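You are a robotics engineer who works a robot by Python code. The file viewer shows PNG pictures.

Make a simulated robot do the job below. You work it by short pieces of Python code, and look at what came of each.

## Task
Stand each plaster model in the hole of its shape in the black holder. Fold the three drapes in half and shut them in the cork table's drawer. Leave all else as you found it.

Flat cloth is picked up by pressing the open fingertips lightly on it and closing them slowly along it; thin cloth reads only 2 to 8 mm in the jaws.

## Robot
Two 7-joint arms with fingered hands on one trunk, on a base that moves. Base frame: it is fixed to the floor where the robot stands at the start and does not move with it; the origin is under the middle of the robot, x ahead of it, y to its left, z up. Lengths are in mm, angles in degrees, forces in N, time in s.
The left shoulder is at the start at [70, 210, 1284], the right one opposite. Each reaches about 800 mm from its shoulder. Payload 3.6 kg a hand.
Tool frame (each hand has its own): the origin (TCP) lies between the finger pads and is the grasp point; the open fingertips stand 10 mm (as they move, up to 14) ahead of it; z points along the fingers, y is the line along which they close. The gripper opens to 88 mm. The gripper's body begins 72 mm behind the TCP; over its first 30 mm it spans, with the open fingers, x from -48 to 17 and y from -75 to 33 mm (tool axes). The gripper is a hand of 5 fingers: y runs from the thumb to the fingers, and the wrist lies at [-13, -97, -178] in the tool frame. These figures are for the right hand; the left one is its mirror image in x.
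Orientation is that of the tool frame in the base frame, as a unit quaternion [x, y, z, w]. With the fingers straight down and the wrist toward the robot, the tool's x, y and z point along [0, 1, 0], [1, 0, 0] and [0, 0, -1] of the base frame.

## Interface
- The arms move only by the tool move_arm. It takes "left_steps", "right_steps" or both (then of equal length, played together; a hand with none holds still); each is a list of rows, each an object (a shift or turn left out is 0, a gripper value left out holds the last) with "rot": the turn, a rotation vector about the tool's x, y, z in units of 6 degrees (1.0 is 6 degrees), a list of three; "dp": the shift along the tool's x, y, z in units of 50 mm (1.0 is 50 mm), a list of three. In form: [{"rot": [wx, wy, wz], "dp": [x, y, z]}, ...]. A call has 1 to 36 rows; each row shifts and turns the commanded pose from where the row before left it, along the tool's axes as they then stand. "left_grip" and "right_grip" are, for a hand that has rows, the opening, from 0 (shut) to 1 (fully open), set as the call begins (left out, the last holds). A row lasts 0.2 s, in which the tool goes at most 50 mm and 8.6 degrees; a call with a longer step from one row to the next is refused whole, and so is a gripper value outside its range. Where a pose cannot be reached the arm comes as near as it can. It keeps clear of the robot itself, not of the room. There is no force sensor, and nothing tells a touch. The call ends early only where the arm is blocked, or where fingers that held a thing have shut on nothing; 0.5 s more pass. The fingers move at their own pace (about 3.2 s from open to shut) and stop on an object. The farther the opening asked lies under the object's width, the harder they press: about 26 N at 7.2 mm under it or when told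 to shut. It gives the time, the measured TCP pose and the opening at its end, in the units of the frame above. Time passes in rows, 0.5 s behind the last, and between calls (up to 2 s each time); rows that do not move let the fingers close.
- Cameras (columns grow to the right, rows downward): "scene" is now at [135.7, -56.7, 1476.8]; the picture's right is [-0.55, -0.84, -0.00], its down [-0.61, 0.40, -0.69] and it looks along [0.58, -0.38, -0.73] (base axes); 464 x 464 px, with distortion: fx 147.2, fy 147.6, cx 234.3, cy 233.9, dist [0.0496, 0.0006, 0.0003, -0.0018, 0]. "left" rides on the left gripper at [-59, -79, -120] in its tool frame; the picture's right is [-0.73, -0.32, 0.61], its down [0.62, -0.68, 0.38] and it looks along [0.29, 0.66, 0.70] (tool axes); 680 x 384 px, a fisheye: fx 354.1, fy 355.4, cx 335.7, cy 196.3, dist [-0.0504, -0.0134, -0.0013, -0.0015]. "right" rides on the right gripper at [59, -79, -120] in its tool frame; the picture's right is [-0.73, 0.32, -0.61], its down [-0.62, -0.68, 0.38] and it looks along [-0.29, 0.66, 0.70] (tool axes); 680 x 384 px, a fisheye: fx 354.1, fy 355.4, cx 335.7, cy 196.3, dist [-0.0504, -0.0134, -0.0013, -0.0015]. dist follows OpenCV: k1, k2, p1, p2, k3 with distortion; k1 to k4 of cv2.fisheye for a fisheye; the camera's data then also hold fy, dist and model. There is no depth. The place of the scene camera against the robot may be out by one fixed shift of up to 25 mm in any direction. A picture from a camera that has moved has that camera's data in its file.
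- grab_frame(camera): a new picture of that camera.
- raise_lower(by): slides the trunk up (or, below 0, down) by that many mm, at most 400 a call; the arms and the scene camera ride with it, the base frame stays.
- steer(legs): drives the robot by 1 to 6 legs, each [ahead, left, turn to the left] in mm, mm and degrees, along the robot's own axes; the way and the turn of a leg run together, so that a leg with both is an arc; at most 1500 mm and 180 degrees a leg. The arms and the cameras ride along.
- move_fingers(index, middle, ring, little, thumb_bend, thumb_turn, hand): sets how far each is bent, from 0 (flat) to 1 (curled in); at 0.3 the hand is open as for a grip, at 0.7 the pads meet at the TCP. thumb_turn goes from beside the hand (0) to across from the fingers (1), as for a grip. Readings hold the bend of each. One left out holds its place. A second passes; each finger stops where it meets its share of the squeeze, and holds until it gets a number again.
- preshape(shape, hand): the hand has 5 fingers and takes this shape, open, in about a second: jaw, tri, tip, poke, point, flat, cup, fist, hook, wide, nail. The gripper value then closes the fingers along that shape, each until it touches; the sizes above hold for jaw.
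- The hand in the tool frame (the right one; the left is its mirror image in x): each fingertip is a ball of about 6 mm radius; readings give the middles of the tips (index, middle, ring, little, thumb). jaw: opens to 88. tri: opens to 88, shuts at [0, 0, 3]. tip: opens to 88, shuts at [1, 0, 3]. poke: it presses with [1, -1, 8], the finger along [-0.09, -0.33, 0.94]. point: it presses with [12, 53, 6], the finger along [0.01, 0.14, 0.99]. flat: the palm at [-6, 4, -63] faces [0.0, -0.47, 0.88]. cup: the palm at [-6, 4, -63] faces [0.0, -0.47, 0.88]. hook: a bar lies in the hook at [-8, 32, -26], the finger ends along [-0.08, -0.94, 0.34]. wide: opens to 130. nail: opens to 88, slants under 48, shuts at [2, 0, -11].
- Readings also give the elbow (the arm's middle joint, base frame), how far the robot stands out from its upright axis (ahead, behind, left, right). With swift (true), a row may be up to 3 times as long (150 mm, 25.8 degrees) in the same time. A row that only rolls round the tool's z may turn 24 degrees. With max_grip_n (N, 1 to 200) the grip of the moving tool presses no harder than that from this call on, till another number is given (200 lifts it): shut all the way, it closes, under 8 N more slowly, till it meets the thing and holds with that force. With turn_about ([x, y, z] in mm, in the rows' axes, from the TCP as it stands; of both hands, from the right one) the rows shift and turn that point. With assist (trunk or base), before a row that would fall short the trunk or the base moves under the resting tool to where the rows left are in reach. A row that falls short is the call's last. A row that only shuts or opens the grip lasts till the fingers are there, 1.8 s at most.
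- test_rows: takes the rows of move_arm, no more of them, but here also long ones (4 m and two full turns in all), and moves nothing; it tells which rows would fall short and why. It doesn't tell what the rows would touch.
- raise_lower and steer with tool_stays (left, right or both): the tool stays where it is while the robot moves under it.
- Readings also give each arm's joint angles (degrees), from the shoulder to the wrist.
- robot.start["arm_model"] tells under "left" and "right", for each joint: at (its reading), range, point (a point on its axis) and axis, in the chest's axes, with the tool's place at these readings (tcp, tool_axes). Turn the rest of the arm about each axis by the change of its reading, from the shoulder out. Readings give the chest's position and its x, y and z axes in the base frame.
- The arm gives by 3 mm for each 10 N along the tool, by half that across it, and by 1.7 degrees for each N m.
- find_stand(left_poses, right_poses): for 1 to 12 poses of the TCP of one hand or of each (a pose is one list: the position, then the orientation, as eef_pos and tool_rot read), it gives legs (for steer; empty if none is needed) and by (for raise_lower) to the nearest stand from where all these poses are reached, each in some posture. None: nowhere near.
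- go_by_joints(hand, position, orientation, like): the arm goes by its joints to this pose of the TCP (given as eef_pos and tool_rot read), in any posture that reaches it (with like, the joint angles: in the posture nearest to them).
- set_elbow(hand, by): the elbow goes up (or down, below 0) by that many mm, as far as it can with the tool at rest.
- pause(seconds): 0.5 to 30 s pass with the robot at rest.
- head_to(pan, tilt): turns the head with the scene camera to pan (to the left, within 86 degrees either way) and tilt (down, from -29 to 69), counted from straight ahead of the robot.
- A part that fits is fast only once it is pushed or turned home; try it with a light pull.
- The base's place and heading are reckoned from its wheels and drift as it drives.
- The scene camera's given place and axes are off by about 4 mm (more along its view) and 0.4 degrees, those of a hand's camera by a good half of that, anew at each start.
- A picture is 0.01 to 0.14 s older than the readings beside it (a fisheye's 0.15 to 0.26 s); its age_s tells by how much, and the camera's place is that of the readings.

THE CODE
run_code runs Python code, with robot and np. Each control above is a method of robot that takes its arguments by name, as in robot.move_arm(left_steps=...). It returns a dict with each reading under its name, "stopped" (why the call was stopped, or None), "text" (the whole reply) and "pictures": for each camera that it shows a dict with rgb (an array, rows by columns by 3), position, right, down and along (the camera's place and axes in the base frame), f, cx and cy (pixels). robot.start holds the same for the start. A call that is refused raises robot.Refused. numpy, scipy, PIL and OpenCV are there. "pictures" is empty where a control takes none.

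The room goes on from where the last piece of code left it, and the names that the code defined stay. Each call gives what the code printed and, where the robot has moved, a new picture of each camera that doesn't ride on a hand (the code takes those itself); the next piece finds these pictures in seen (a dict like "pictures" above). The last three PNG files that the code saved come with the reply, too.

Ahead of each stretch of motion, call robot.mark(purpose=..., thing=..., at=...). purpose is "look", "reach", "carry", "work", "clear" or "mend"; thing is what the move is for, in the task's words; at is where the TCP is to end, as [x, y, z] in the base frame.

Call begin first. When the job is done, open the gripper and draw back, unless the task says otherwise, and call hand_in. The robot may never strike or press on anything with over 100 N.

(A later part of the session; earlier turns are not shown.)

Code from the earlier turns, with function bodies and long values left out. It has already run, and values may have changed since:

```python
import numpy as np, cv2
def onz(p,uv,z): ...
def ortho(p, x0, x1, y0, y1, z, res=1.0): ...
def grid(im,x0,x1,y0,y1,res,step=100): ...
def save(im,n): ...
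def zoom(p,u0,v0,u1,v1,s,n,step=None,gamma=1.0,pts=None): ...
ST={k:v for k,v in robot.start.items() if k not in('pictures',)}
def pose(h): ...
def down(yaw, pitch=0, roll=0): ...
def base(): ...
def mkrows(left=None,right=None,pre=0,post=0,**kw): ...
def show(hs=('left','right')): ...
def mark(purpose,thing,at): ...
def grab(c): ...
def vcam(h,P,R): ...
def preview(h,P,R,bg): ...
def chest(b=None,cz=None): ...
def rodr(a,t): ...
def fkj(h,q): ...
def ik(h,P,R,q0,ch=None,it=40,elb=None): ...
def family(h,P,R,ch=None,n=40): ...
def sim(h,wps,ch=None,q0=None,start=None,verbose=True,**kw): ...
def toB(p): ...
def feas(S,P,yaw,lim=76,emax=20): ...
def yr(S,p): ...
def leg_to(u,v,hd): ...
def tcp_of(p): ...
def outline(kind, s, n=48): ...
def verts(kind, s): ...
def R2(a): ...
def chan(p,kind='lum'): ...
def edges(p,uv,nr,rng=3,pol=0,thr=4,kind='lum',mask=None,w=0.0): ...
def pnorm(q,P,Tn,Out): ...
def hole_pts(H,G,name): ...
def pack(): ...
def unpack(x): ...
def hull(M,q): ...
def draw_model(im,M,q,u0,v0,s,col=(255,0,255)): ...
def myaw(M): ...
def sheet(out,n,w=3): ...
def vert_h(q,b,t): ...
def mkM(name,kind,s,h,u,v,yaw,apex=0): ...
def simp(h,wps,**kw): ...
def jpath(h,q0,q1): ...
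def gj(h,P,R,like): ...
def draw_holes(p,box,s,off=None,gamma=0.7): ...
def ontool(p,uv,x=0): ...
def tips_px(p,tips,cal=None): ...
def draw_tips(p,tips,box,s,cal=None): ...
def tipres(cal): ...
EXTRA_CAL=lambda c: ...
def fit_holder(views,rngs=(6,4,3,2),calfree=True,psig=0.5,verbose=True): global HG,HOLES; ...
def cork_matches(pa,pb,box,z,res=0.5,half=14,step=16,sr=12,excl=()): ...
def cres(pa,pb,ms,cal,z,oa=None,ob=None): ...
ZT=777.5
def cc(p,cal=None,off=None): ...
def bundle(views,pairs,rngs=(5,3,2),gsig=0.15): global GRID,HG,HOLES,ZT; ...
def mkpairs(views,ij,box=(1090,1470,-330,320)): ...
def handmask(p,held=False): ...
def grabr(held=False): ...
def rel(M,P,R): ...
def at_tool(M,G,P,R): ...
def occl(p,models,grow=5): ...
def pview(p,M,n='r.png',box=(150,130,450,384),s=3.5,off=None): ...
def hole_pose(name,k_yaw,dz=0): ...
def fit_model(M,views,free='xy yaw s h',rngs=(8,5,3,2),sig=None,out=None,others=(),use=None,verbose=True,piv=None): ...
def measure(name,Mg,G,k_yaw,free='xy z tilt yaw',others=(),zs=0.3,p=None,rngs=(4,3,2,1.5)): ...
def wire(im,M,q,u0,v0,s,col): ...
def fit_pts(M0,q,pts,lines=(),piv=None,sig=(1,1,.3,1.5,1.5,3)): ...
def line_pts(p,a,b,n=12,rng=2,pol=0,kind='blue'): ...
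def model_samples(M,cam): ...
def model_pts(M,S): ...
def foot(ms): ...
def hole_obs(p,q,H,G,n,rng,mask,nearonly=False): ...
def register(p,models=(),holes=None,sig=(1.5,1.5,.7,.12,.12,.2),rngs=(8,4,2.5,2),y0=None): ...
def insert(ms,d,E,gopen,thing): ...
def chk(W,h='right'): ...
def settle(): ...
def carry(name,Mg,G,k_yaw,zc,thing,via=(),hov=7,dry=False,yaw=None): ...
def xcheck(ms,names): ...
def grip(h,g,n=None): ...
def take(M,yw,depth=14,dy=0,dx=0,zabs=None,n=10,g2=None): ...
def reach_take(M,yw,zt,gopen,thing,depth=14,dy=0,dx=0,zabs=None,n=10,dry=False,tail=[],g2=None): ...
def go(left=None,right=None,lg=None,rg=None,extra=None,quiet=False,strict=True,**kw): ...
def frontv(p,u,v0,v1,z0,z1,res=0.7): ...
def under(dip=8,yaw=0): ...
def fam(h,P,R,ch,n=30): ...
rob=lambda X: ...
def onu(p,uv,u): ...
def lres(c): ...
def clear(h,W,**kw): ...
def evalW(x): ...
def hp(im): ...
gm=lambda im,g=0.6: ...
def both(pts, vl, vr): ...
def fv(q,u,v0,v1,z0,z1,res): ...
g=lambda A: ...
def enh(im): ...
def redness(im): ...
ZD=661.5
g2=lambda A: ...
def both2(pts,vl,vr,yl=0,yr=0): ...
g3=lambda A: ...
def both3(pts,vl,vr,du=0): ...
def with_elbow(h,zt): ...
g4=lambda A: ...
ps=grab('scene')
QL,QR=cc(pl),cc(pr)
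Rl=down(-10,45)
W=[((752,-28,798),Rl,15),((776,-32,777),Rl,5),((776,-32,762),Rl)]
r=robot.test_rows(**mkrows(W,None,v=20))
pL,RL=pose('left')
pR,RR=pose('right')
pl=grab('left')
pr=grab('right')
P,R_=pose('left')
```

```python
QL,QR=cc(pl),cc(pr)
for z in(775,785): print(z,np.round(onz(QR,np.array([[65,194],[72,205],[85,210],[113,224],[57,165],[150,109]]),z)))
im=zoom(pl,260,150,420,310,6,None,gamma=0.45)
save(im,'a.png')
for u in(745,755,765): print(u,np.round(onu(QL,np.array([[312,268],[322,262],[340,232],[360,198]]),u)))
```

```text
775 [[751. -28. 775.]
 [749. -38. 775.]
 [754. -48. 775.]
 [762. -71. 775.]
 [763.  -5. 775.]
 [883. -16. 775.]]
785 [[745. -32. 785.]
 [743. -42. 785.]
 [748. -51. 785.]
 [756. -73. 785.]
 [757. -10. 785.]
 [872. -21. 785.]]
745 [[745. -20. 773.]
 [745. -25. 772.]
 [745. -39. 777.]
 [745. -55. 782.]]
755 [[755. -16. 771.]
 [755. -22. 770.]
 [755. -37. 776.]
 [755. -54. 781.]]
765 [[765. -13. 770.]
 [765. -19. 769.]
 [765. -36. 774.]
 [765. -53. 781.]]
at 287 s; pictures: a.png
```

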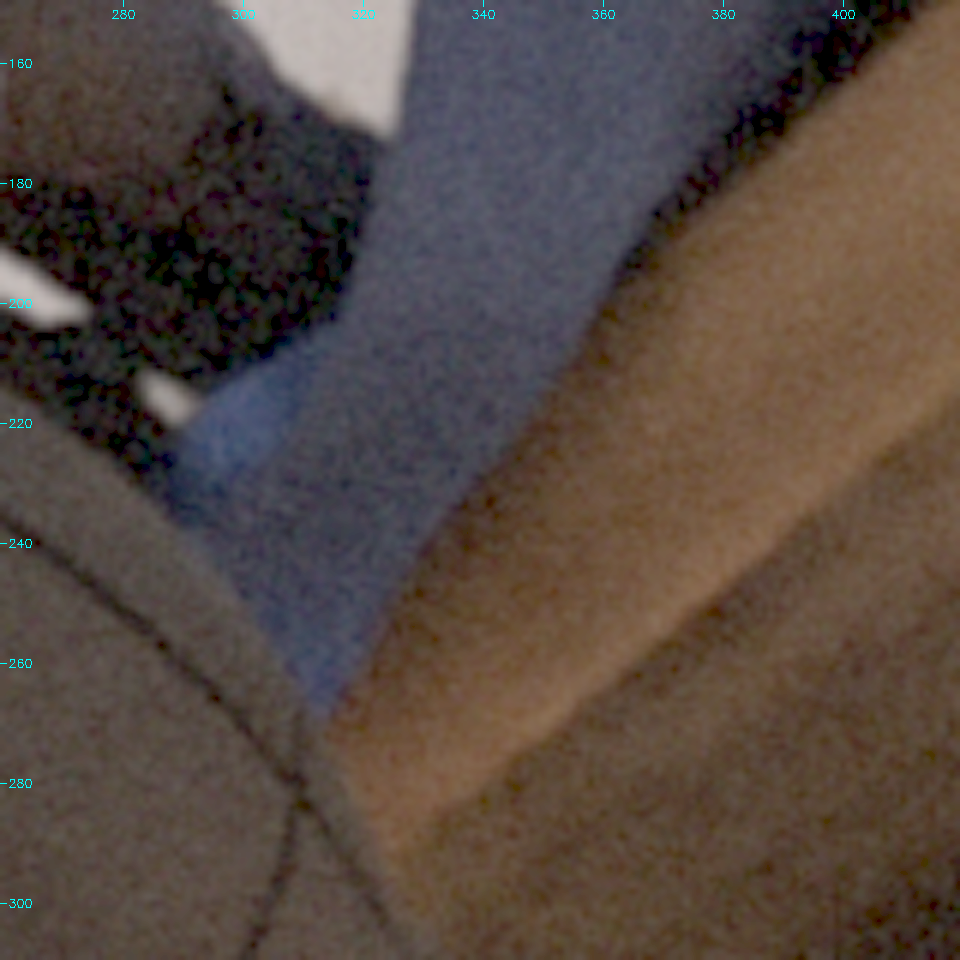

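```python
Rl=down(-10,45)
mark('mend','blue drape',(762,-35,792))
go(left=[((752,-33,775),Rl,5),((771,-35,782),Rl)],lg=0.3,v=5.5,post=1)
P,R_=pose('left'); print(np.round(P+np.array(ST['left_fingertips'])@R_.T,1))
go(left=[((762,-35,792),Rl)],lg=0.0,v=4,ease=False,post=3)
P,R_=pose('left'); print(np.round(P+np.array(ST['left_fingertips'])@R_.T,1)); print(ST['left_fingertips'])
pl=grab('left'); pr=grab('right'); save(np.vstack([gm(pl['rgb'],0.6),gm(pr['rgb'],0.8)]),'b.png')
zoom(pl,260,170,480,384,4,'a.png',gamma=0.5)
```

```text
left err [ 0.6 -0.  -2. ] ang 0.35 grip 26.7 t 289.2
[[786.1 -42.5 791. ]
 [790.3 -29.2 792.9]
 [789.7 -14.9 794.7]
 [785.1  -0.6 802. ]
 [759.8 -32.6 766.2]]
left err [-0.1  0.4  0.7] ang 0.27 grip 0.0 t 291.2
[[763.5 -41.2 791.8]
 [767.4 -26.4 792.2]
 [765.4 -12.  791.6]
 [761.1   1.  800.1]
 [759.9 -33.1 786.4]]
[[-6.2, 1.3, 2.6], [9.0, 2.5, 3.2], [22.9, -1.1, 0.5], [35.0, 0.4, -10.1], [1.1, -6.0, 2.9]]
at 291 s; pictures: scene, b.png, a.png
```

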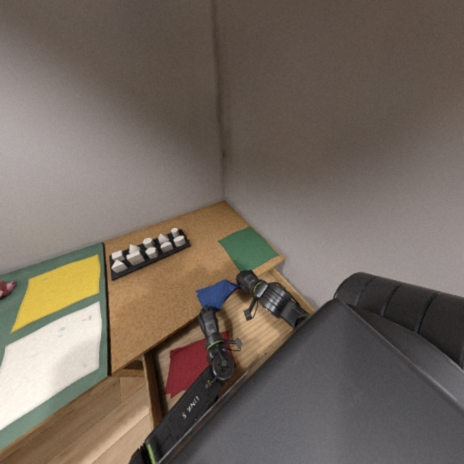

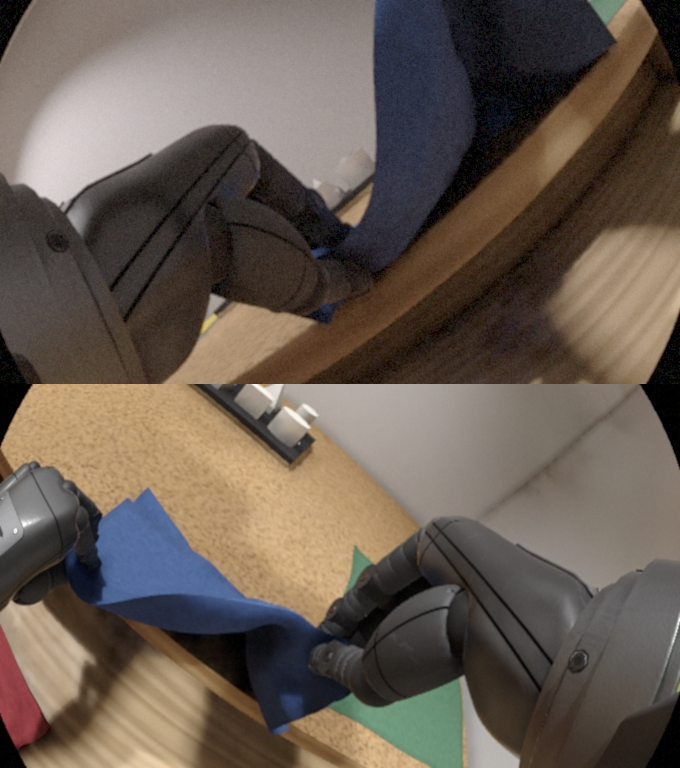

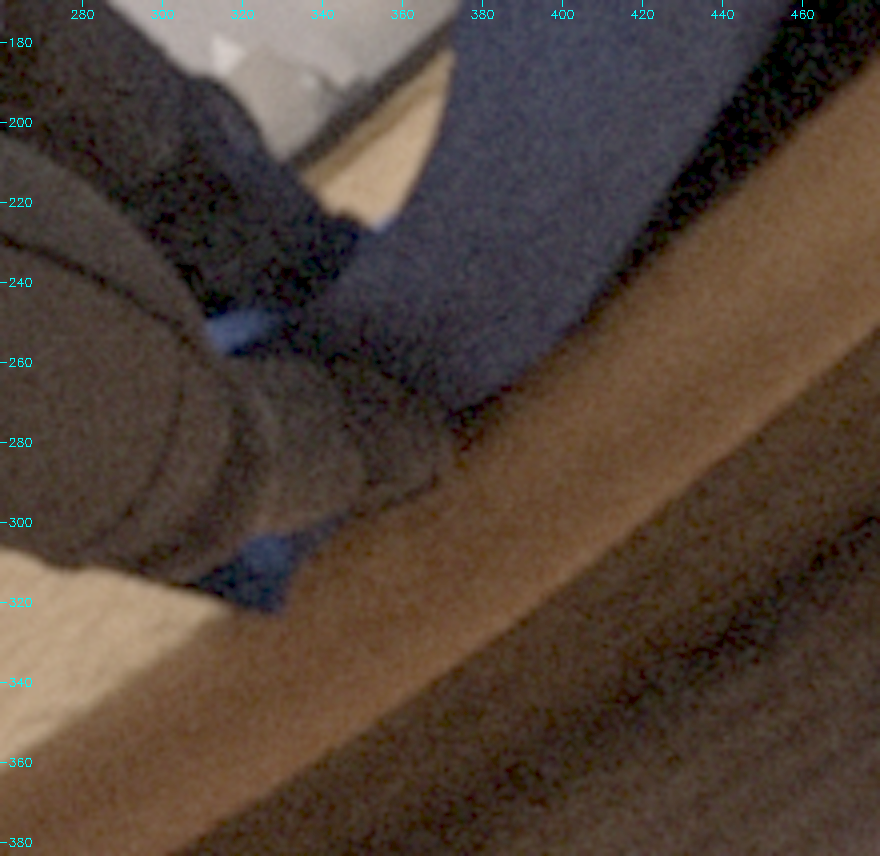

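```python
L=[((758,-38,830),down(-10,42)),((738,-70,880),down(-8,38))]; R=[((738,-198,893),down(0,15)),((738,-258,880),down(0,15))]
simp('left',L); simp('right',R)
a=mkrows(L,R,v=14,post=2); r=robot.test_rows(**a); print(r['text'][:100]); assert 'every row' in r['text']
mark('carry','blue drape',R[-1][0])
go(left=L,right=R,v=14,post=2); settle(); show(); print(ST['left_fingertips'])
pl=grab('left'); pr=grab('right'); save(np.vstack([gm(pl['rgb'],0.6),gm(pr['rgb'],0.8)]),'b.png')
save(np.hstack([fv(cc(p),738,-320,0,700,920,0.6) for p in(pl,pr)]),'c.png')
```

```text
[758 -38 830] yaw  -10 err 0.1 q [  6.  11. -79.  89. -74. -66.  97.] elb [506. 280. 980.] margin j6 15
   [738 -70 880] yaw   -8 err 0.0 q [  3.   6. -77.  98. -69. -71.  82.] elb [492. 253. 977.] margin j6 10
   [ 738 -198  893] yaw    0 err 0.0 q [-38.  22.  -2. 135.  -2. -46.  24.] elb [ 316. -288. 1042.] margin j4 9
   [ 738 -258  880] yaw    0 err 0.0 q [-42.  31.   6. 130.   8. -37.  25.] elb [ 316. -332. 1070.] margin j4 10
every row is in reach
left fingertips at the last pose, as now bent (base frame): [[669.0, -325.0, 8
left err [-0.  -0.1 -0.3] ang 0.31 grip 0.0 t 293.7
right err [ 0.9 -0.7 -0. ] ang 0.40 grip 0.0 t 293.7
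left [737.9 -70.2 879.5] yaw -8.3 z [0.606, -0.089, -0.79] grip 0.0 elbow [482.5 253.3 976. ] q [0.9, 6.2, -75.4, 98.4, -70.2, -69.0, 81.1]
right [ 738.8 -258.7  880. ] yaw 0.2 z [0.264, 0.002, -0.964] grip 0.0 elbow [ 315.7 -332.  1070. ] q [-42.0, 30.7, 6.4, 130.4, 7.2, -36.9, 25.0]
t 294.4 base [397.2  35.4   0.1] chest z 1284.0 out [360.0, 270.0, 280.0, 440.0]
[[-5.3, 2.0, 2.9], [9.4, 0.5, 4.1], [22.9, -1.1, 0.5], [35.0, 0.4, -10.1], [0.2, -4.8, 3.4]]
at 295 s; pictures: scene, b.png, c.png
```

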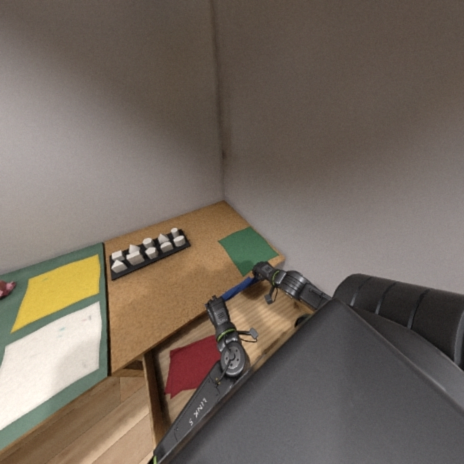

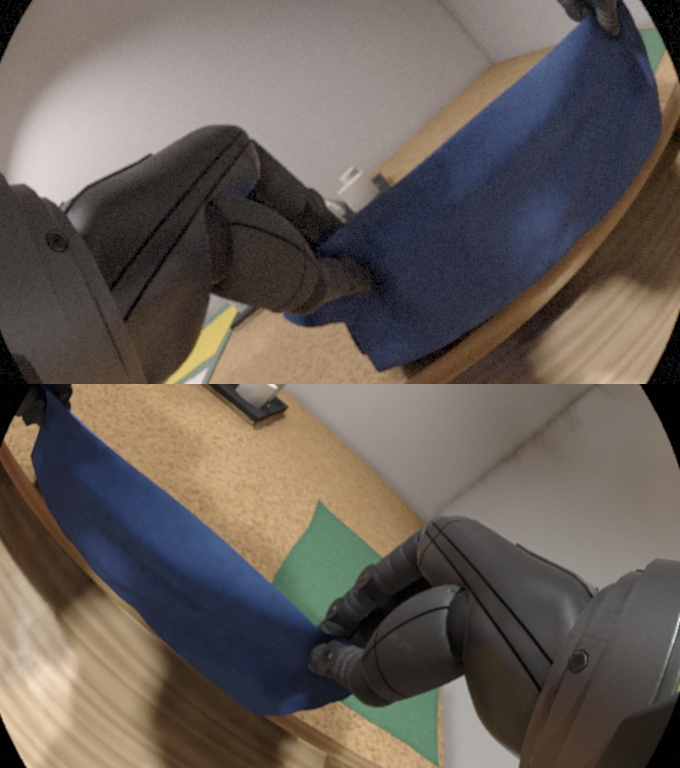

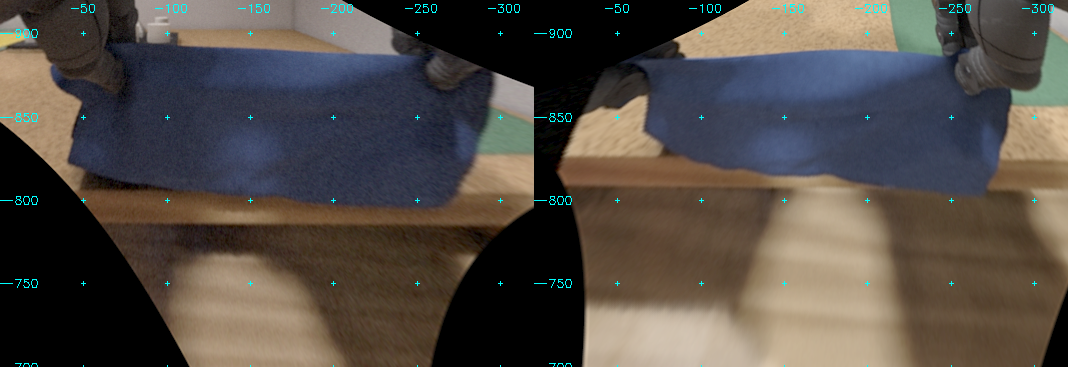

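```python
L=[((695,-100,820),down(-7,26)),((645,-108,760),down(-5,14)),((612,-108,712),down(-4,6)),((590,-108,680),down(-3,2))]
R=[((695,-289,820),down(0,11)),((645,-298,760),down(0,6)),((612,-298,712),down(0,2)),((590,-298,680),down(0,0))]
simp('left',L); simp('right',R)
a=mkrows(L,R,vs=[22,20,18,14],post=2); r=robot.test_rows(**a); print(r['text'][:100]); assert 'every row' in r['text']
mark('carry','blue drape',R[-1][0])
go(left=L,right=R,vs=[22,20,18,14],post=2); show()
pl=grab('left'); pr=grab('right'); ps=grab('scene'); save(np.vstack([gm(pl['rgb'],0.7),gm(pr['rgb'],0.8)]),'b.png')
g5=lambda q:grid(gm(ortho(q,520,780,-370,-30,ZD+3,0.6),0.7),520,780,-370,-30,0.6,50)
save(np.vstack([np.hstack([g5(cc(pl)),g5(cc(pr))]),np.hstack([g5(ps),g5(ps)*0])]),'a.png')
```

```text
[ 695 -100  820] yaw   -7 err 0.0 q [ -3.  -1. -75.  87. -65. -70.  82.] elb [461. 213. 978.] margin j6 11
   [ 645 -108  760] yaw   -5 err 0.0 q [ -6.  -5. -74.  78. -59. -69.  84.] elb [442. 192. 982.] margin j6 11
   [ 612 -108  712] yaw   -4 err 0.0 q [ -8.  -8. -73.  68. -55. -66.  88.] elb [436. 178. 986.] margin j6 13
   [ 590 -108  680] yaw   -3 err 0.0 q [ -8. -11. -73.  60. -54. -63.  92.] elb [435. 164. 989.] margin j2 12
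   [ 695 -289  820] yaw    0 err 0.3 q [-47.  32.   7. 120.   9. -26.  24.] elb [ 298. -340. 1088.] margin j4 16
   [ 645 -298  760] yaw    0 err 0.0 q [-49.  31.   4. 111.   9. -19.  23.] elb [ 289. -333. 1091.] margin j1 17
   [ 612 -298  712] yaw    0 err 0.0 q [-47.  30.   0. 101.   8. -15.  22.] elb [ 292. -325. 1082.] margin j1 18
   [ 590 -298  680] yaw    0 err 0.0 q [-45.  29.  -2.  94.   7. -11.  21.] elb [ 295. -317. 1074.] margin j1 21
left hand would fall short: row 13, 14, 15 (row 13: the arm would meet the robot's body; short by 13
Traceback (most recent call last):
  File "code169", line 4, in <module>
    a=mkrows(L,R,vs=[22,20,18,14],post=2); r=robot.test_rows(**a); print(r['text'][:100]); assert 'every row' in r['text']
                                                                                                  ^^^^^^^^^^^^^^^^^^^^^^^^
AssertionError
at 295 s; pictures: scene
```

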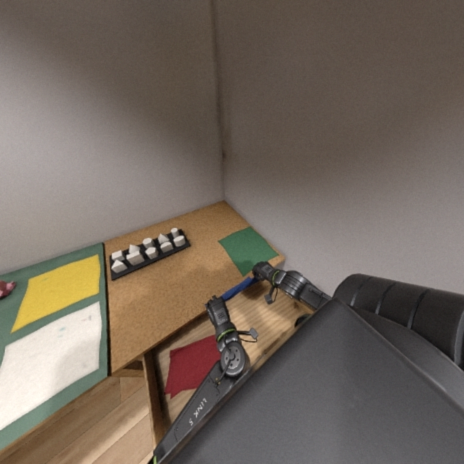

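```python
print(r['text'].split('left fingertips')[0])
def mk(ue,vl,yl):
    L=[((700,vl+8,820),down(-7,26)),((ue+52,vl,760),down((yl-7)/2,14)),((ue+20,vl,712),down(yl,6)),((ue,vl,680),down(yl,2))]
    R=[((700,vl-181,820),down(0,11)),((ue+52,vl-190,760),down(0,6)),((ue+20,vl-190,712),down(0,2)),((ue,vl-190,680),down(0,0))]
    return L,R
for ue,vl,yl in((610,-108,-3),(600,-100,-3),(600,-108,-15),(610,-105,-12),(625,-108,-5)):
    L,R=mk(ue,vl,yl); r=robot.test_rows(**mkrows(L,R,vs=[22,20,18,14],post=2)); print(ue,vl,yl,r['text'].split('left fingertips')[0][:200])
```

```text
left hand would fall short: row 13, 14, 15 (row 13: the arm would meet the robot's body; short by 13.0 mm and 1.0 degrees; the last pose is in reach with the trunk moved by -50.0 mm; with assist the robot looks for a place from which the rows are in reach)

610 -108 -3 left hand would fall short: row 12, 13, 14, 15 (row 12: the arm would meet the robot's body; short by 11.0 mm and 1.0 degrees; the last pose is in reach with the trunk moved by -50.0 mm; with assist t
600 -100 -3 left hand would fall short: row 14, 15 (row 14: the arm would meet the robot's body; short by 7.0 mm and 1.0 degrees; the last pose is in reach with the trunk moved by -50.0 mm; with assist the robot 
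600 -108 -15 every row is in reach

610 -105 -12 every row is in reach

625 -108 -5 left hand would fall short: row 12, 13, 14 (row 12: the arm would meet the robot's body; short by 8.0 mm and 1.0 degrees; the last pose is in reach with the trunk moved by -50.0 mm; with assist the ro
at 295 s; pictures: scene
```

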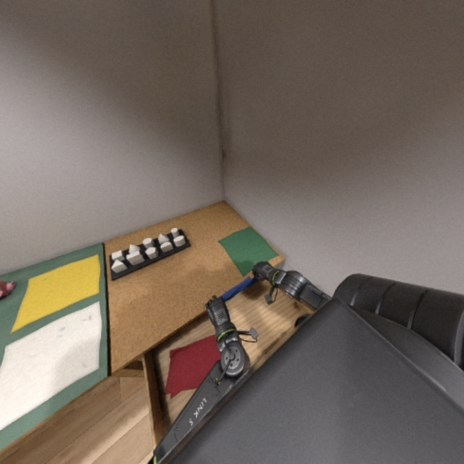

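```python
L,R=mk(598,-104,-14)
a=mkrows(L,R,vs=[22,20,18,14],post=2); r=robot.test_rows(**a); print(r['text'][:100]); assert 'every row' in r['text']
mark('carry','blue drape',R[-1][0])
go(left=L,right=R,vs=[22,20,18,14],post=2); show()
pl=grab('left'); pr=grab('right'); ps=grab('scene'); save(np.vstack([gm(pl['rgb'],0.7),gm(pr['rgb'],0.8)]),'b.png')
g5=lambda q:grid(gm(ortho(q,520,780,-370,-30,ZD+3,0.6),0.7),520,780,-370,-30,0.6,50)
save(np.vstack([np.hstack([g5(cc(pl)),g5(cc(pr))]),np.hstack([g5(ps),g5(ps)*0])]),'a.png')
```

```text
every row is in reach
left fingertips at the last pose, as now bent (base frame): [[525.0, -309.0, 6
left err [ 0.6 -1.1  0.5] ang 0.32 grip 0.0 t 298.0
right err [-0.6  0.9  0.6] ang 0.16 grip 0.0 t 298.0
left [ 598.6 -105.1  680.5] yaw -13.7 z [0.034, -0.007, -0.999] grip 0.0 elbow [475.8 195.5 981. ] q [0.7, -4.3, -84.6, 65.8, -41.7, -62.8, 88.3]
right [ 597.4 -293.1  680.6] yaw -0.1 z [-0.001, -0.002, -1.0] grip 0.0 elbow [ 298.  -312.9 1070. ] q [-44.7, 27.4, -2.2, 95.2, 6.8, -12.7, 20.7]
t 298.0 base [397.2  35.4   0.1] chest z 1284.5 out [270.0, 270.0, 270.0, 420.0]
at 298 s; pictures: scene, b.png, a.png
```

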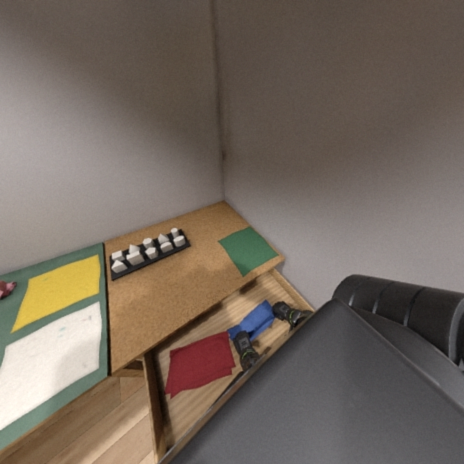

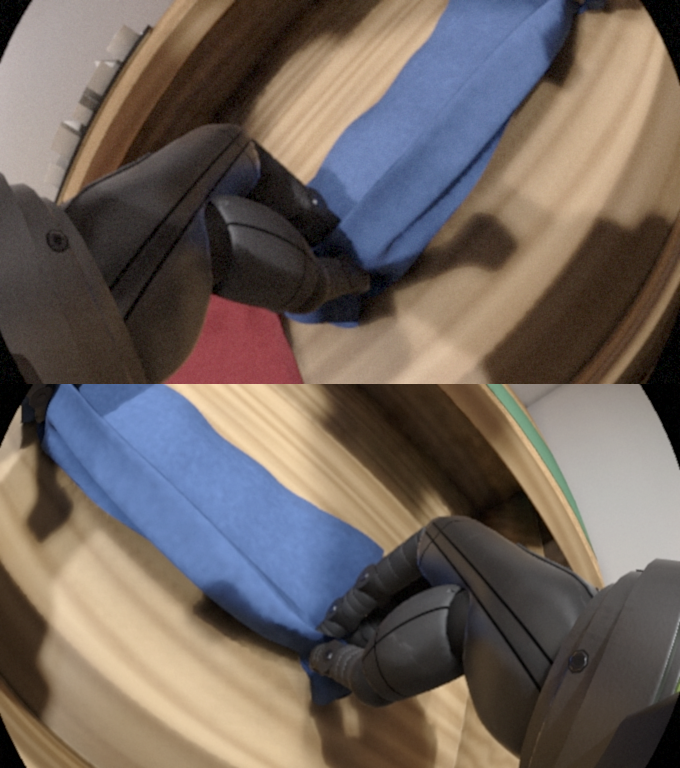

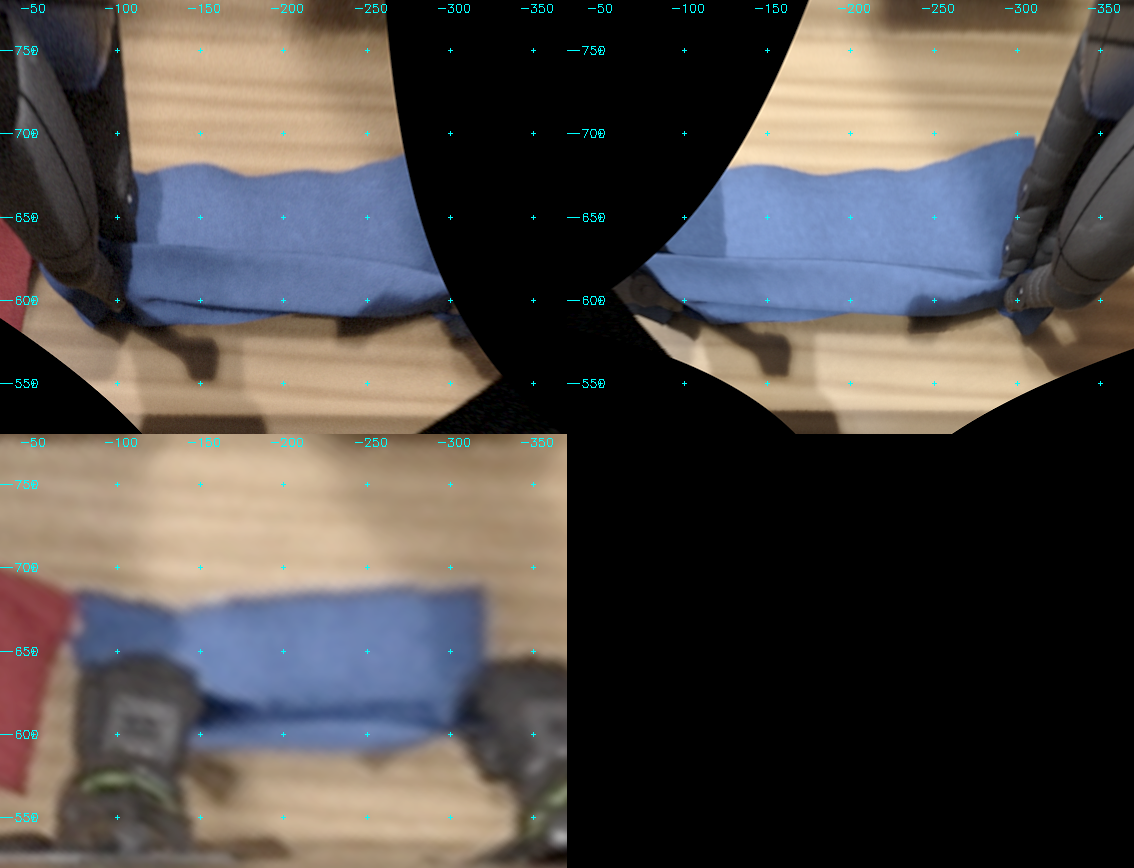

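```python
L=[((598,-105,683),down(-14,0),3),((567,-98,692),down(-16,-3),8),((580,-90,760),down(-14,0)),((620,-70,815),down(-12,6))]
R=[((597,-293,683),down(0,0),3),((566,-293,692),down(0,-3),8),((580,-290,760),down(0,-3)),((620,-280,815),down(0,-2))]
simp('left',L); simp('right',R)
a=mkrows(L,R,vs=[5,10,30,35],pre=1,post=1); r=robot.test_rows(**a); print(r['text'][:200]); assert 'every row' in r['text']
mark('clear','blue drape',R[-1][0])
go(left=L,right=R,lg=0.25,rg=0.25,vs=[5,10,30,35],pre=1,post=1,extra={'max_grip_n':200}); settle(); show()
pl=grab('left'); pr=grab('right'); ps=grab('scene'); save(np.vstack([gm(pl['rgb'],0.7),gm(pr['rgb'],0.8)]),'b.png')
g5=lambda q:grid(gm(ortho(q,500,760,-370,-30,ZD+3,0.6),0.7),500,760,-370,-30,0.6,50)
save(np.vstack([np.hstack([g5(cc(pl)),g5(cc(pr))]),np.hstack([g5(ps),g5(ps)*0])]),'a.png')
```

```text
[ 598 -105  683] yaw  -14 err 0.0 q [  1.  -4. -84.  67. -39. -63.  85.] elb [476. 196. 981.] margin j6 18
   [567 -98 692] yaw  -16 err 0.0 q [ -1.  -2. -85.  73. -36. -66.  81.] elb [463. 211. 979.] margin j6 15
   [580 -90 760] yaw  -14 err 0.0 q [ -2.   3. -84.  91. -37. -77.  75.] elb [461. 234. 977.] margin j6 4
   [620 -70 815] yaw  -12 err 0.0 q [ -4.   6. -78. 104. -42. -79.  68.] elb [451. 253. 977.] margin j6 2
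   [ 597 -293  683] yaw    0 err 0.0 q [-45.  28.  -2.  95.   7. -13.  21.] elb [ 297. -315. 1071.] margin j1 21
   [ 566 -293  692] yaw    0 err 0.0 q [-50.  29.  -1.  99.   8. -15.  21.] elb [ 279. -319. 1089.] margin j1 16
   [ 580 -290  760] yaw    0 err 0.0 q [-58.  32.   5. 116.   9. -25.  23.] elb [ 263. -337. 1121.] margin j1 8
   [ 620 -280  815] yaw    0 err 0.0 q [-57.  35.   8. 127.  12. -36.  25.] elb [ 273. -351. 1125.] margin j1 8
every row is in reach
left fingertips at the last pose, as now bent (base frame): [[558.0, -284.0, 812.0], [565.0, -270.0, 811.0], [570.0, -257.0, 813.0], [577.0, -247.0, 825.0], [555.0, -274.0, 811.0
left err [-0.6  0.6 -0.1] ang 0.40 grip 23.4 t 301.4
right err [-0.1 -0.1  0.1] ang 0.44 grip 24.0 t 301.4
left [619.3 -69.6 814.9] yaw -12.1 z [0.102, -0.028, -0.994] grip 23.4 elbow [399.9 240.4 985. ] q [-15.1, 3.6, -68.3, 104.1, -48.8, -70.5, 59.6]
right [ 619.9 -280.1  814.9] yaw -0.2 z [-0.037, 0.006, -0.999] grip 24.0 elbow [ 273.1 -349.7 1125. ] q [-57.4, 34.4, 8.1, 127.4, 11.8, -36.0, 25.2]
t 301.9 base [397.2  35.4   0.1] chest z 1284.5 out [270.0, 270.0, 270.0, 460.0]
at 302 s; pictures: scene, b.png, a.png
```

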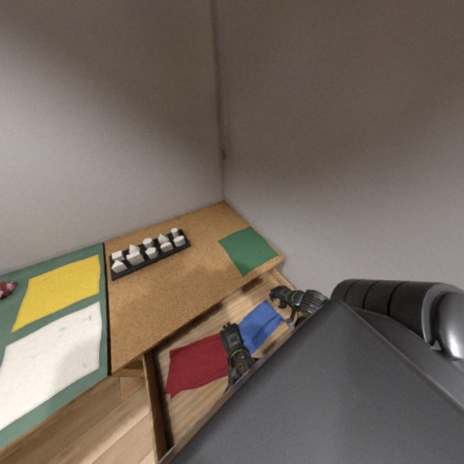

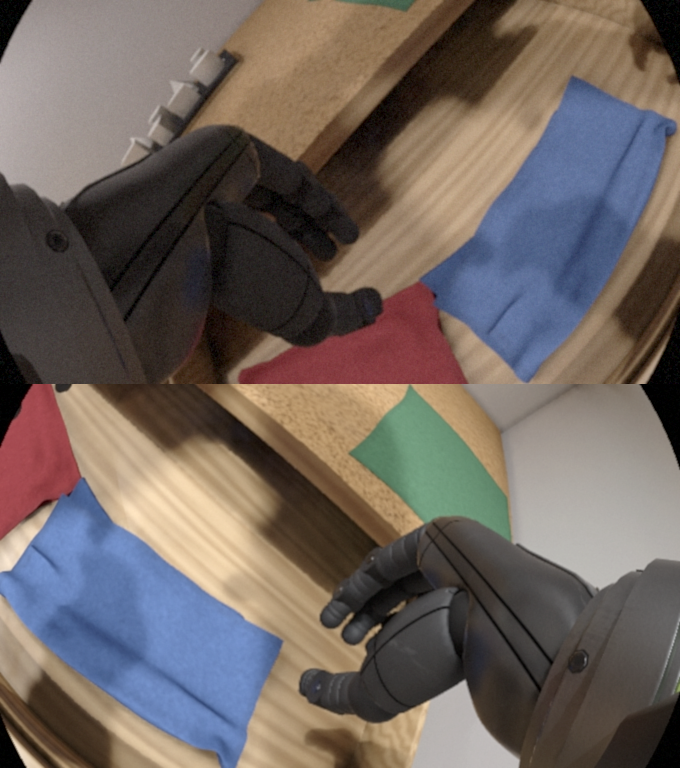

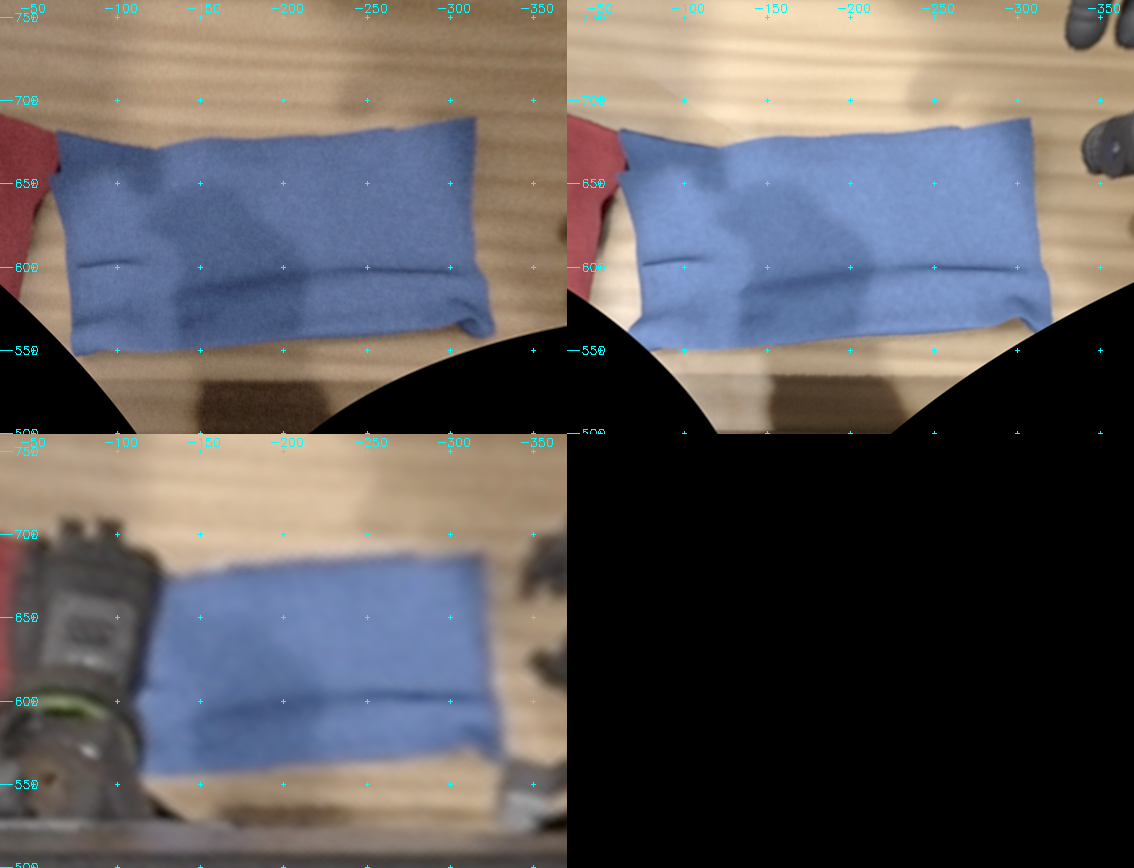

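```python
zoom(pr,150,180,330,384,5,'c.png',gamma=0.9)
WR=[((720,-282,838),down(0,3),50),((946,-282,832),down(0))]; WL=[((700,20,850),down(-8,12),50),((860,190,855),down(0,5))]
simp('left',WL); simp('right',WR)
a=mkrows(WL,WR,v=45,post=1); r=robot.test_rows(**a); print(r['text'][:200]); assert 'every row' in r['text']
mark('reach','green drape',WR[-1][0])
go(left=WL,right=WR,lg=0.48,rg=0.55,v=45,post=1); settle(); show()
pl=grab('left'); pr=grab('right'); ps=grab('scene')
g6=lambda q:grid(gm(ortho(q,780,1120,-540,-200,ZT+1.5,0.6),0.8),780,1120,-540,-200,0.6,50)
save(np.hstack([g6(cc(pr)),g6(ps)]),'a.png')
C=ortho(ps,520,780,-370,240,ZD+3,0.55); save(grid(gm(C,0.7),520,780,-370,240,0.55,50),'b.png')
```

```text
[700  20 850] yaw   -8 err 0.0 q [-11.  15. -59. 118. -41. -69.  56.] elb [425. 304. 984.] margin j6 11
   [860 190 855] yaw    0 err 0.0 q [  6.  30. -36. 111.  -1. -66.  46.] elb [ 521.  387. 1015.] margin j6 12
   [ 720 -282  838] yaw    0 err 0.0 q [-39.  39.   4. 123.  16. -43.  26.] elb [ 339. -366. 1082.] margin j1 12
   [ 946 -282  832] yaw    0 err 0.0 q [ 15.  33. -18.  83.  28. -53.  14.] elb [ 561. -333. 1040.] margin j4 23
every row is in reach
left fingertips at the last pose, as now bent (base frame): [[888.0, -126.0, 855.0], [894.0, -113.0, 855.0], [898.0, -99.0, 858.0], [902.0, -89.0, 868.0], [857.0, -110.0, 853.0]]
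left err [0.7 0.7 1.2] ang 0.14 grip 41.1 t 304.2
right err [0.9 1.3 0.3] ang 0.49 grip 46.8 t 304.2
left [861.  190.5 855.9] yaw 0.0 z [0.087, 0.005, -0.996] grip 41.1 elbow [ 511.4  375.6 1008. ] q [3.5, 27.6, -32.7, 112.2, -2.2, -66.3, 42.6]
right [ 947.  -280.5  831.7] yaw 0.4 z [0.001, -0.006, -1.0] grip 46.8 elbow [ 559.2 -331.7 1036. ] q [13.8, 32.8, -17.1, 84.4, 26.5, -53.2, 13.4]
t 304.7 base [397.2  35.4   0.1] chest z 1284.5 out [600.0, 270.0, 410.0, 440.0]
at 305 s; pictures: scene, c.png, a.png, b.png
```

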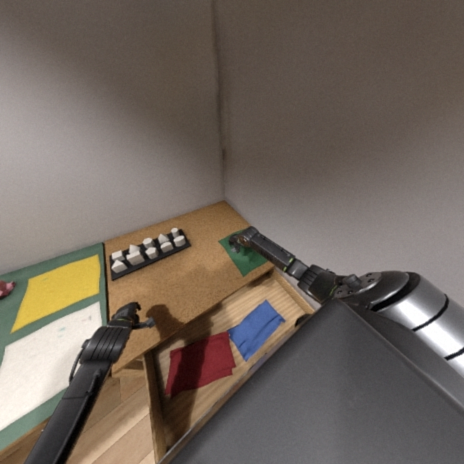

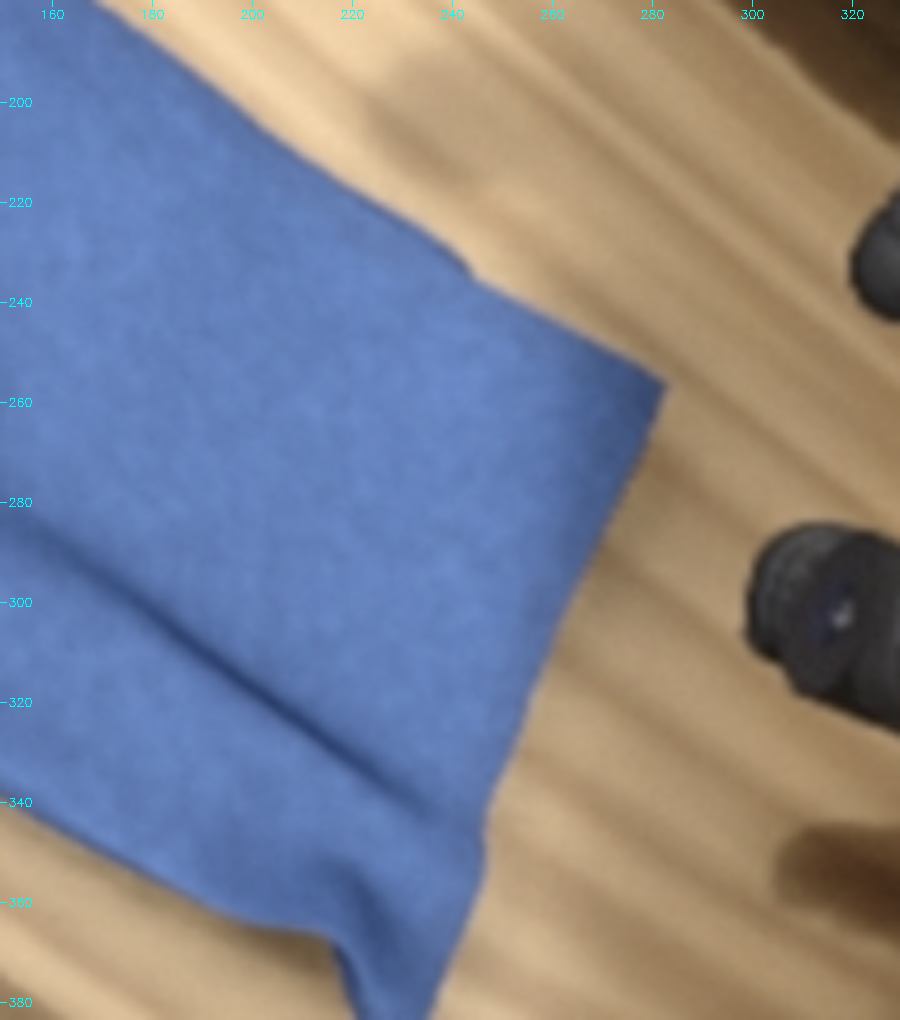

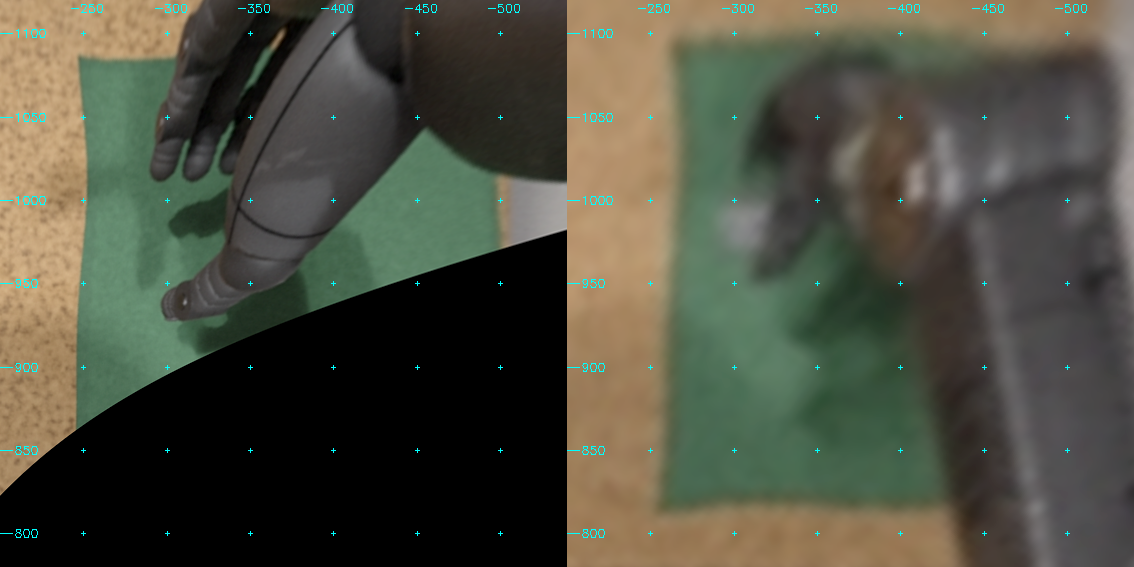

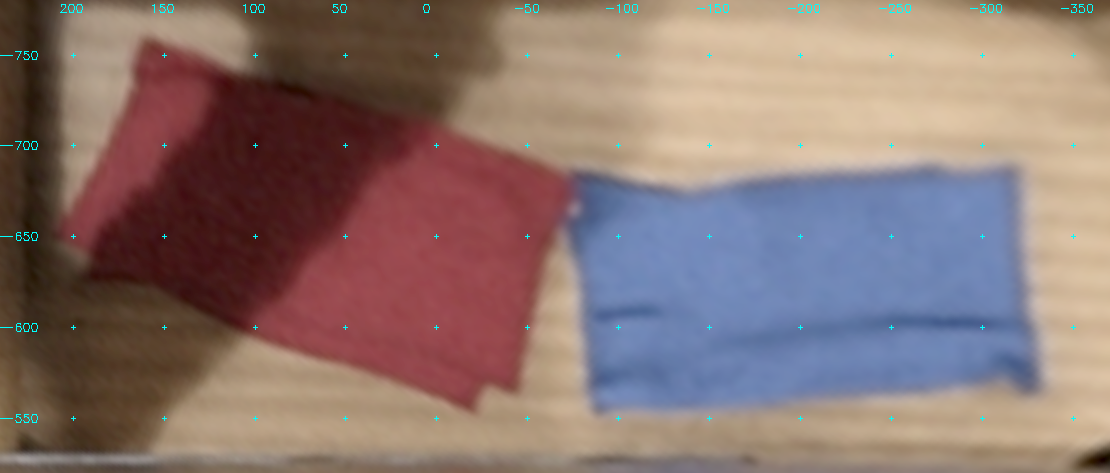

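```python
mark('reach','green drape',(945,-279,788))
go(right=[((945,-279,800),down(0,0.3),0),((945,-279,788),down(0,0.3))],vs=[25,7],post=0)
print(ST['right_fingertips'])
p0,R0=pose('right')
W=[(p0+[0,300,0],R0)]
simp('right',W)
a=mkrows(None,W,v=24,post=1); r=robot.test_rows(**a); print(r['text'][:100]); assert 'every row' in r['text']
mark('carry','green drape',W[0][0])
go(right=W,rg=0.27,v=24,post=1); show(); print(ST['right_fingertips'])
pl=grab('left'); pr=grab('right'); ps=grab('scene')
g6=lambda q:grid(gm(ortho(q,780,1120,-240,100,ZT+1.5,0.6),0.8),780,1120,-240,100,0.6,50)
save(np.hstack([g6(cc(pr)),g6(ps)]),'a.png'); save(np.vstack([gm(pl['rgb'],0.7),gm(pr['rgb'],0.8)]),'b.png')
```

```text
right err [ 0.  -0.   1.8] ang 0.40 grip 46.8 t 305.9
[[4.7, 30.2, 3.2], [-8.3, 29.5, 2.9], [-24.1, 30.5, 1.3], [-36.1, 31.5, -9.4], [-0.3, -31.1, 2.5]]
   [945.  21. 790.] yaw   -0 err 0.0 q [ 19.  -4. -30.  69. -15. -56.  37.] elb [ 594. -133. 1006.] margin j2 19
every row is in reach
right fingertips at the last pose, as now bent (base frame): [[924.0, -309.0, 
right err [-0.4  1.4  0.7] ang 0.23 grip 10.8 t 309.1
left [860.6 191.  856. ] yaw 0.0 z [0.087, 0.005, -0.996] grip 41.1 elbow [ 512.3  375.9 1007. ] q [3.6, 27.6, -32.7, 112.3, -2.2, -66.4, 42.5]
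right [944.6  22.4 790.5] yaw -0.2 z [0.007, -0.0, -1.0] grip 10.8 elbow [ 610.8 -160.8 1011. ] q [23.3, 1.3, -41.2, 69.9, -9.8, -58.8, 45.8]
t 309.1 base [397.2  35.4   0.1] chest z 1283.9 out [590.0, 270.0, 410.0, 280.0]
[[4.6, 10.0, 2.8], [-8.7, 12.1, 3.3], [-23.2, 6.7, 0.3], [-34.9, 8.0, -10.1], [-3.1, -9.7, 2.4]]
at 309 s; pictures: scene, a.png, b.png
```

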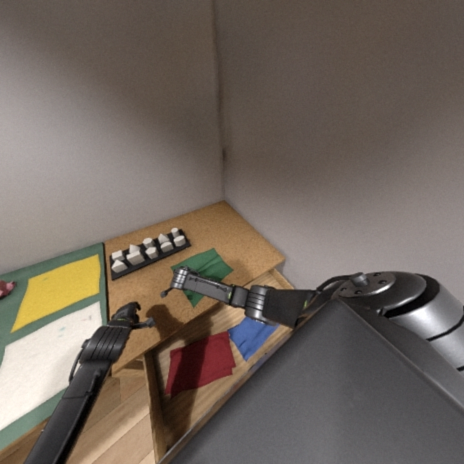

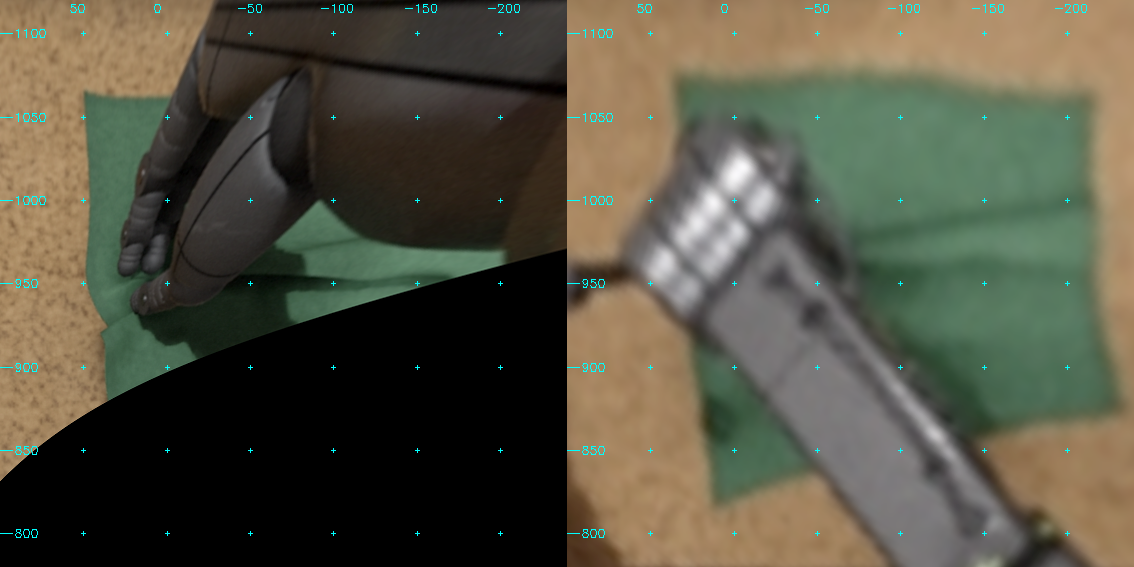

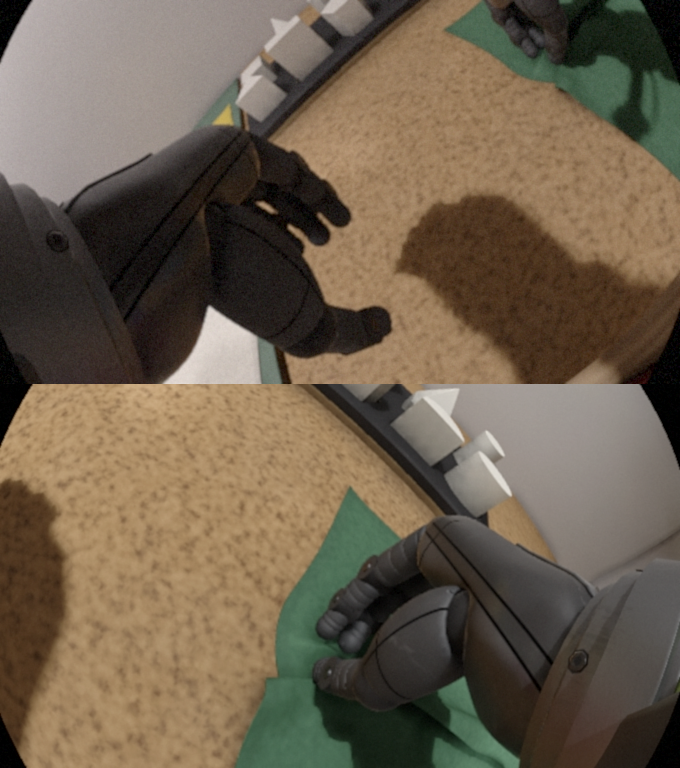

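```python
WR=[((945,20,815),down(0),8),((950,-30,838),down(0),30),((955,-178,838),down(0))]; WL=[((870,180,853),down(0,4)),((890,150,848),down(0,3)),((938,10,838),down(0))]
simp('left',WL); simp('right',WR)
a=mkrows(WL,WR,v=35,post=1); r=robot.test_rows(**a); print(r['text'][:100]); assert 'every row' in r['text']
mark('reach','green drape',WR[-1][0])
go(left=WL,right=WR,rg=0.6,v=35,post=1,extra={'max_grip_n':200}); settle(); show()
pl=grab('left'); pr=grab('right'); ps=grab('scene')
save(np.vstack([np.hstack([g6(cc(pl)),g6(cc(pr))]),np.hstack([g6(ps),g6(ps)*0])]),'a.png'); save(np.vstack([gm(pl['rgb'],0.7),gm(pr['rgb'],0.8)]),'b.png')
```

```text
[870 180 853] yaw    0 err 0.0 q [  6.  25. -34. 109.  -2. -67.  42.] elb [ 525.  365. 1003.] margin j6 14
   [890 150 848] yaw    0 err 0.0 q [ 11.  20. -36. 103.  -3. -68.  41.] elb [549. 336. 999.] margin j6 13
   [938  10 838] yaw    0 err 0.0 q [ 25.  -3. -43.  74. -11. -68.  46.] elb [ 619.  214. 1017.] margin j6 11
   [945  20 815] yaw    0 err 0.0 q [ 24.   2. -41.  75.  -7. -63.  43.] elb [ 612. -165. 1012.] margin j6 18
   [950 -30 838] yaw    0 err 0.0 q [ 23.   9. -37.  83.  -1. -66.  39.] elb [ 608. -203. 1012.] margin j6 15
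   [ 955 -178  838] yaw    0 err 0.0 q [ 19.  27. -29.  87.  16. -59.  29.] elb [ 585. -296. 1029.] margin j6 15
every row is in reach
left fingertips at the last pose, as now bent (base frame): [[908.0, -326.0, 8
left err [-0.1 -1.2  0.1] ang 0.21 grip 41.1 t 311.5
right err [-0.1 -1.8 -4. ] ang 0.46 grip 54.6 t 311.5
left [937.9   8.9 838. ] yaw 0.2 z [0.0, 0.0, -1.0] grip 41.1 elbow [ 621.7  218.8 1017. ] q [25.8, -1.5, -44.8, 75.8, -9.8, -69.0, 47.9]
right [ 955.1 -179.7  834.3] yaw -0.2 z [-0.003, 0.007, -1.0] grip 54.6 elbow [ 586.3 -303.8 1030.9] q [19.7, 28.0, -31.0, 87.5, 15.9, -58.5, 30.8]
t 312.0 base [397.2  35.4   0.1] chest z 1283.8 out [610.0, 270.0, 270.0, 420.0]
at 312 s; pictures: scene, a.png, b.png
```

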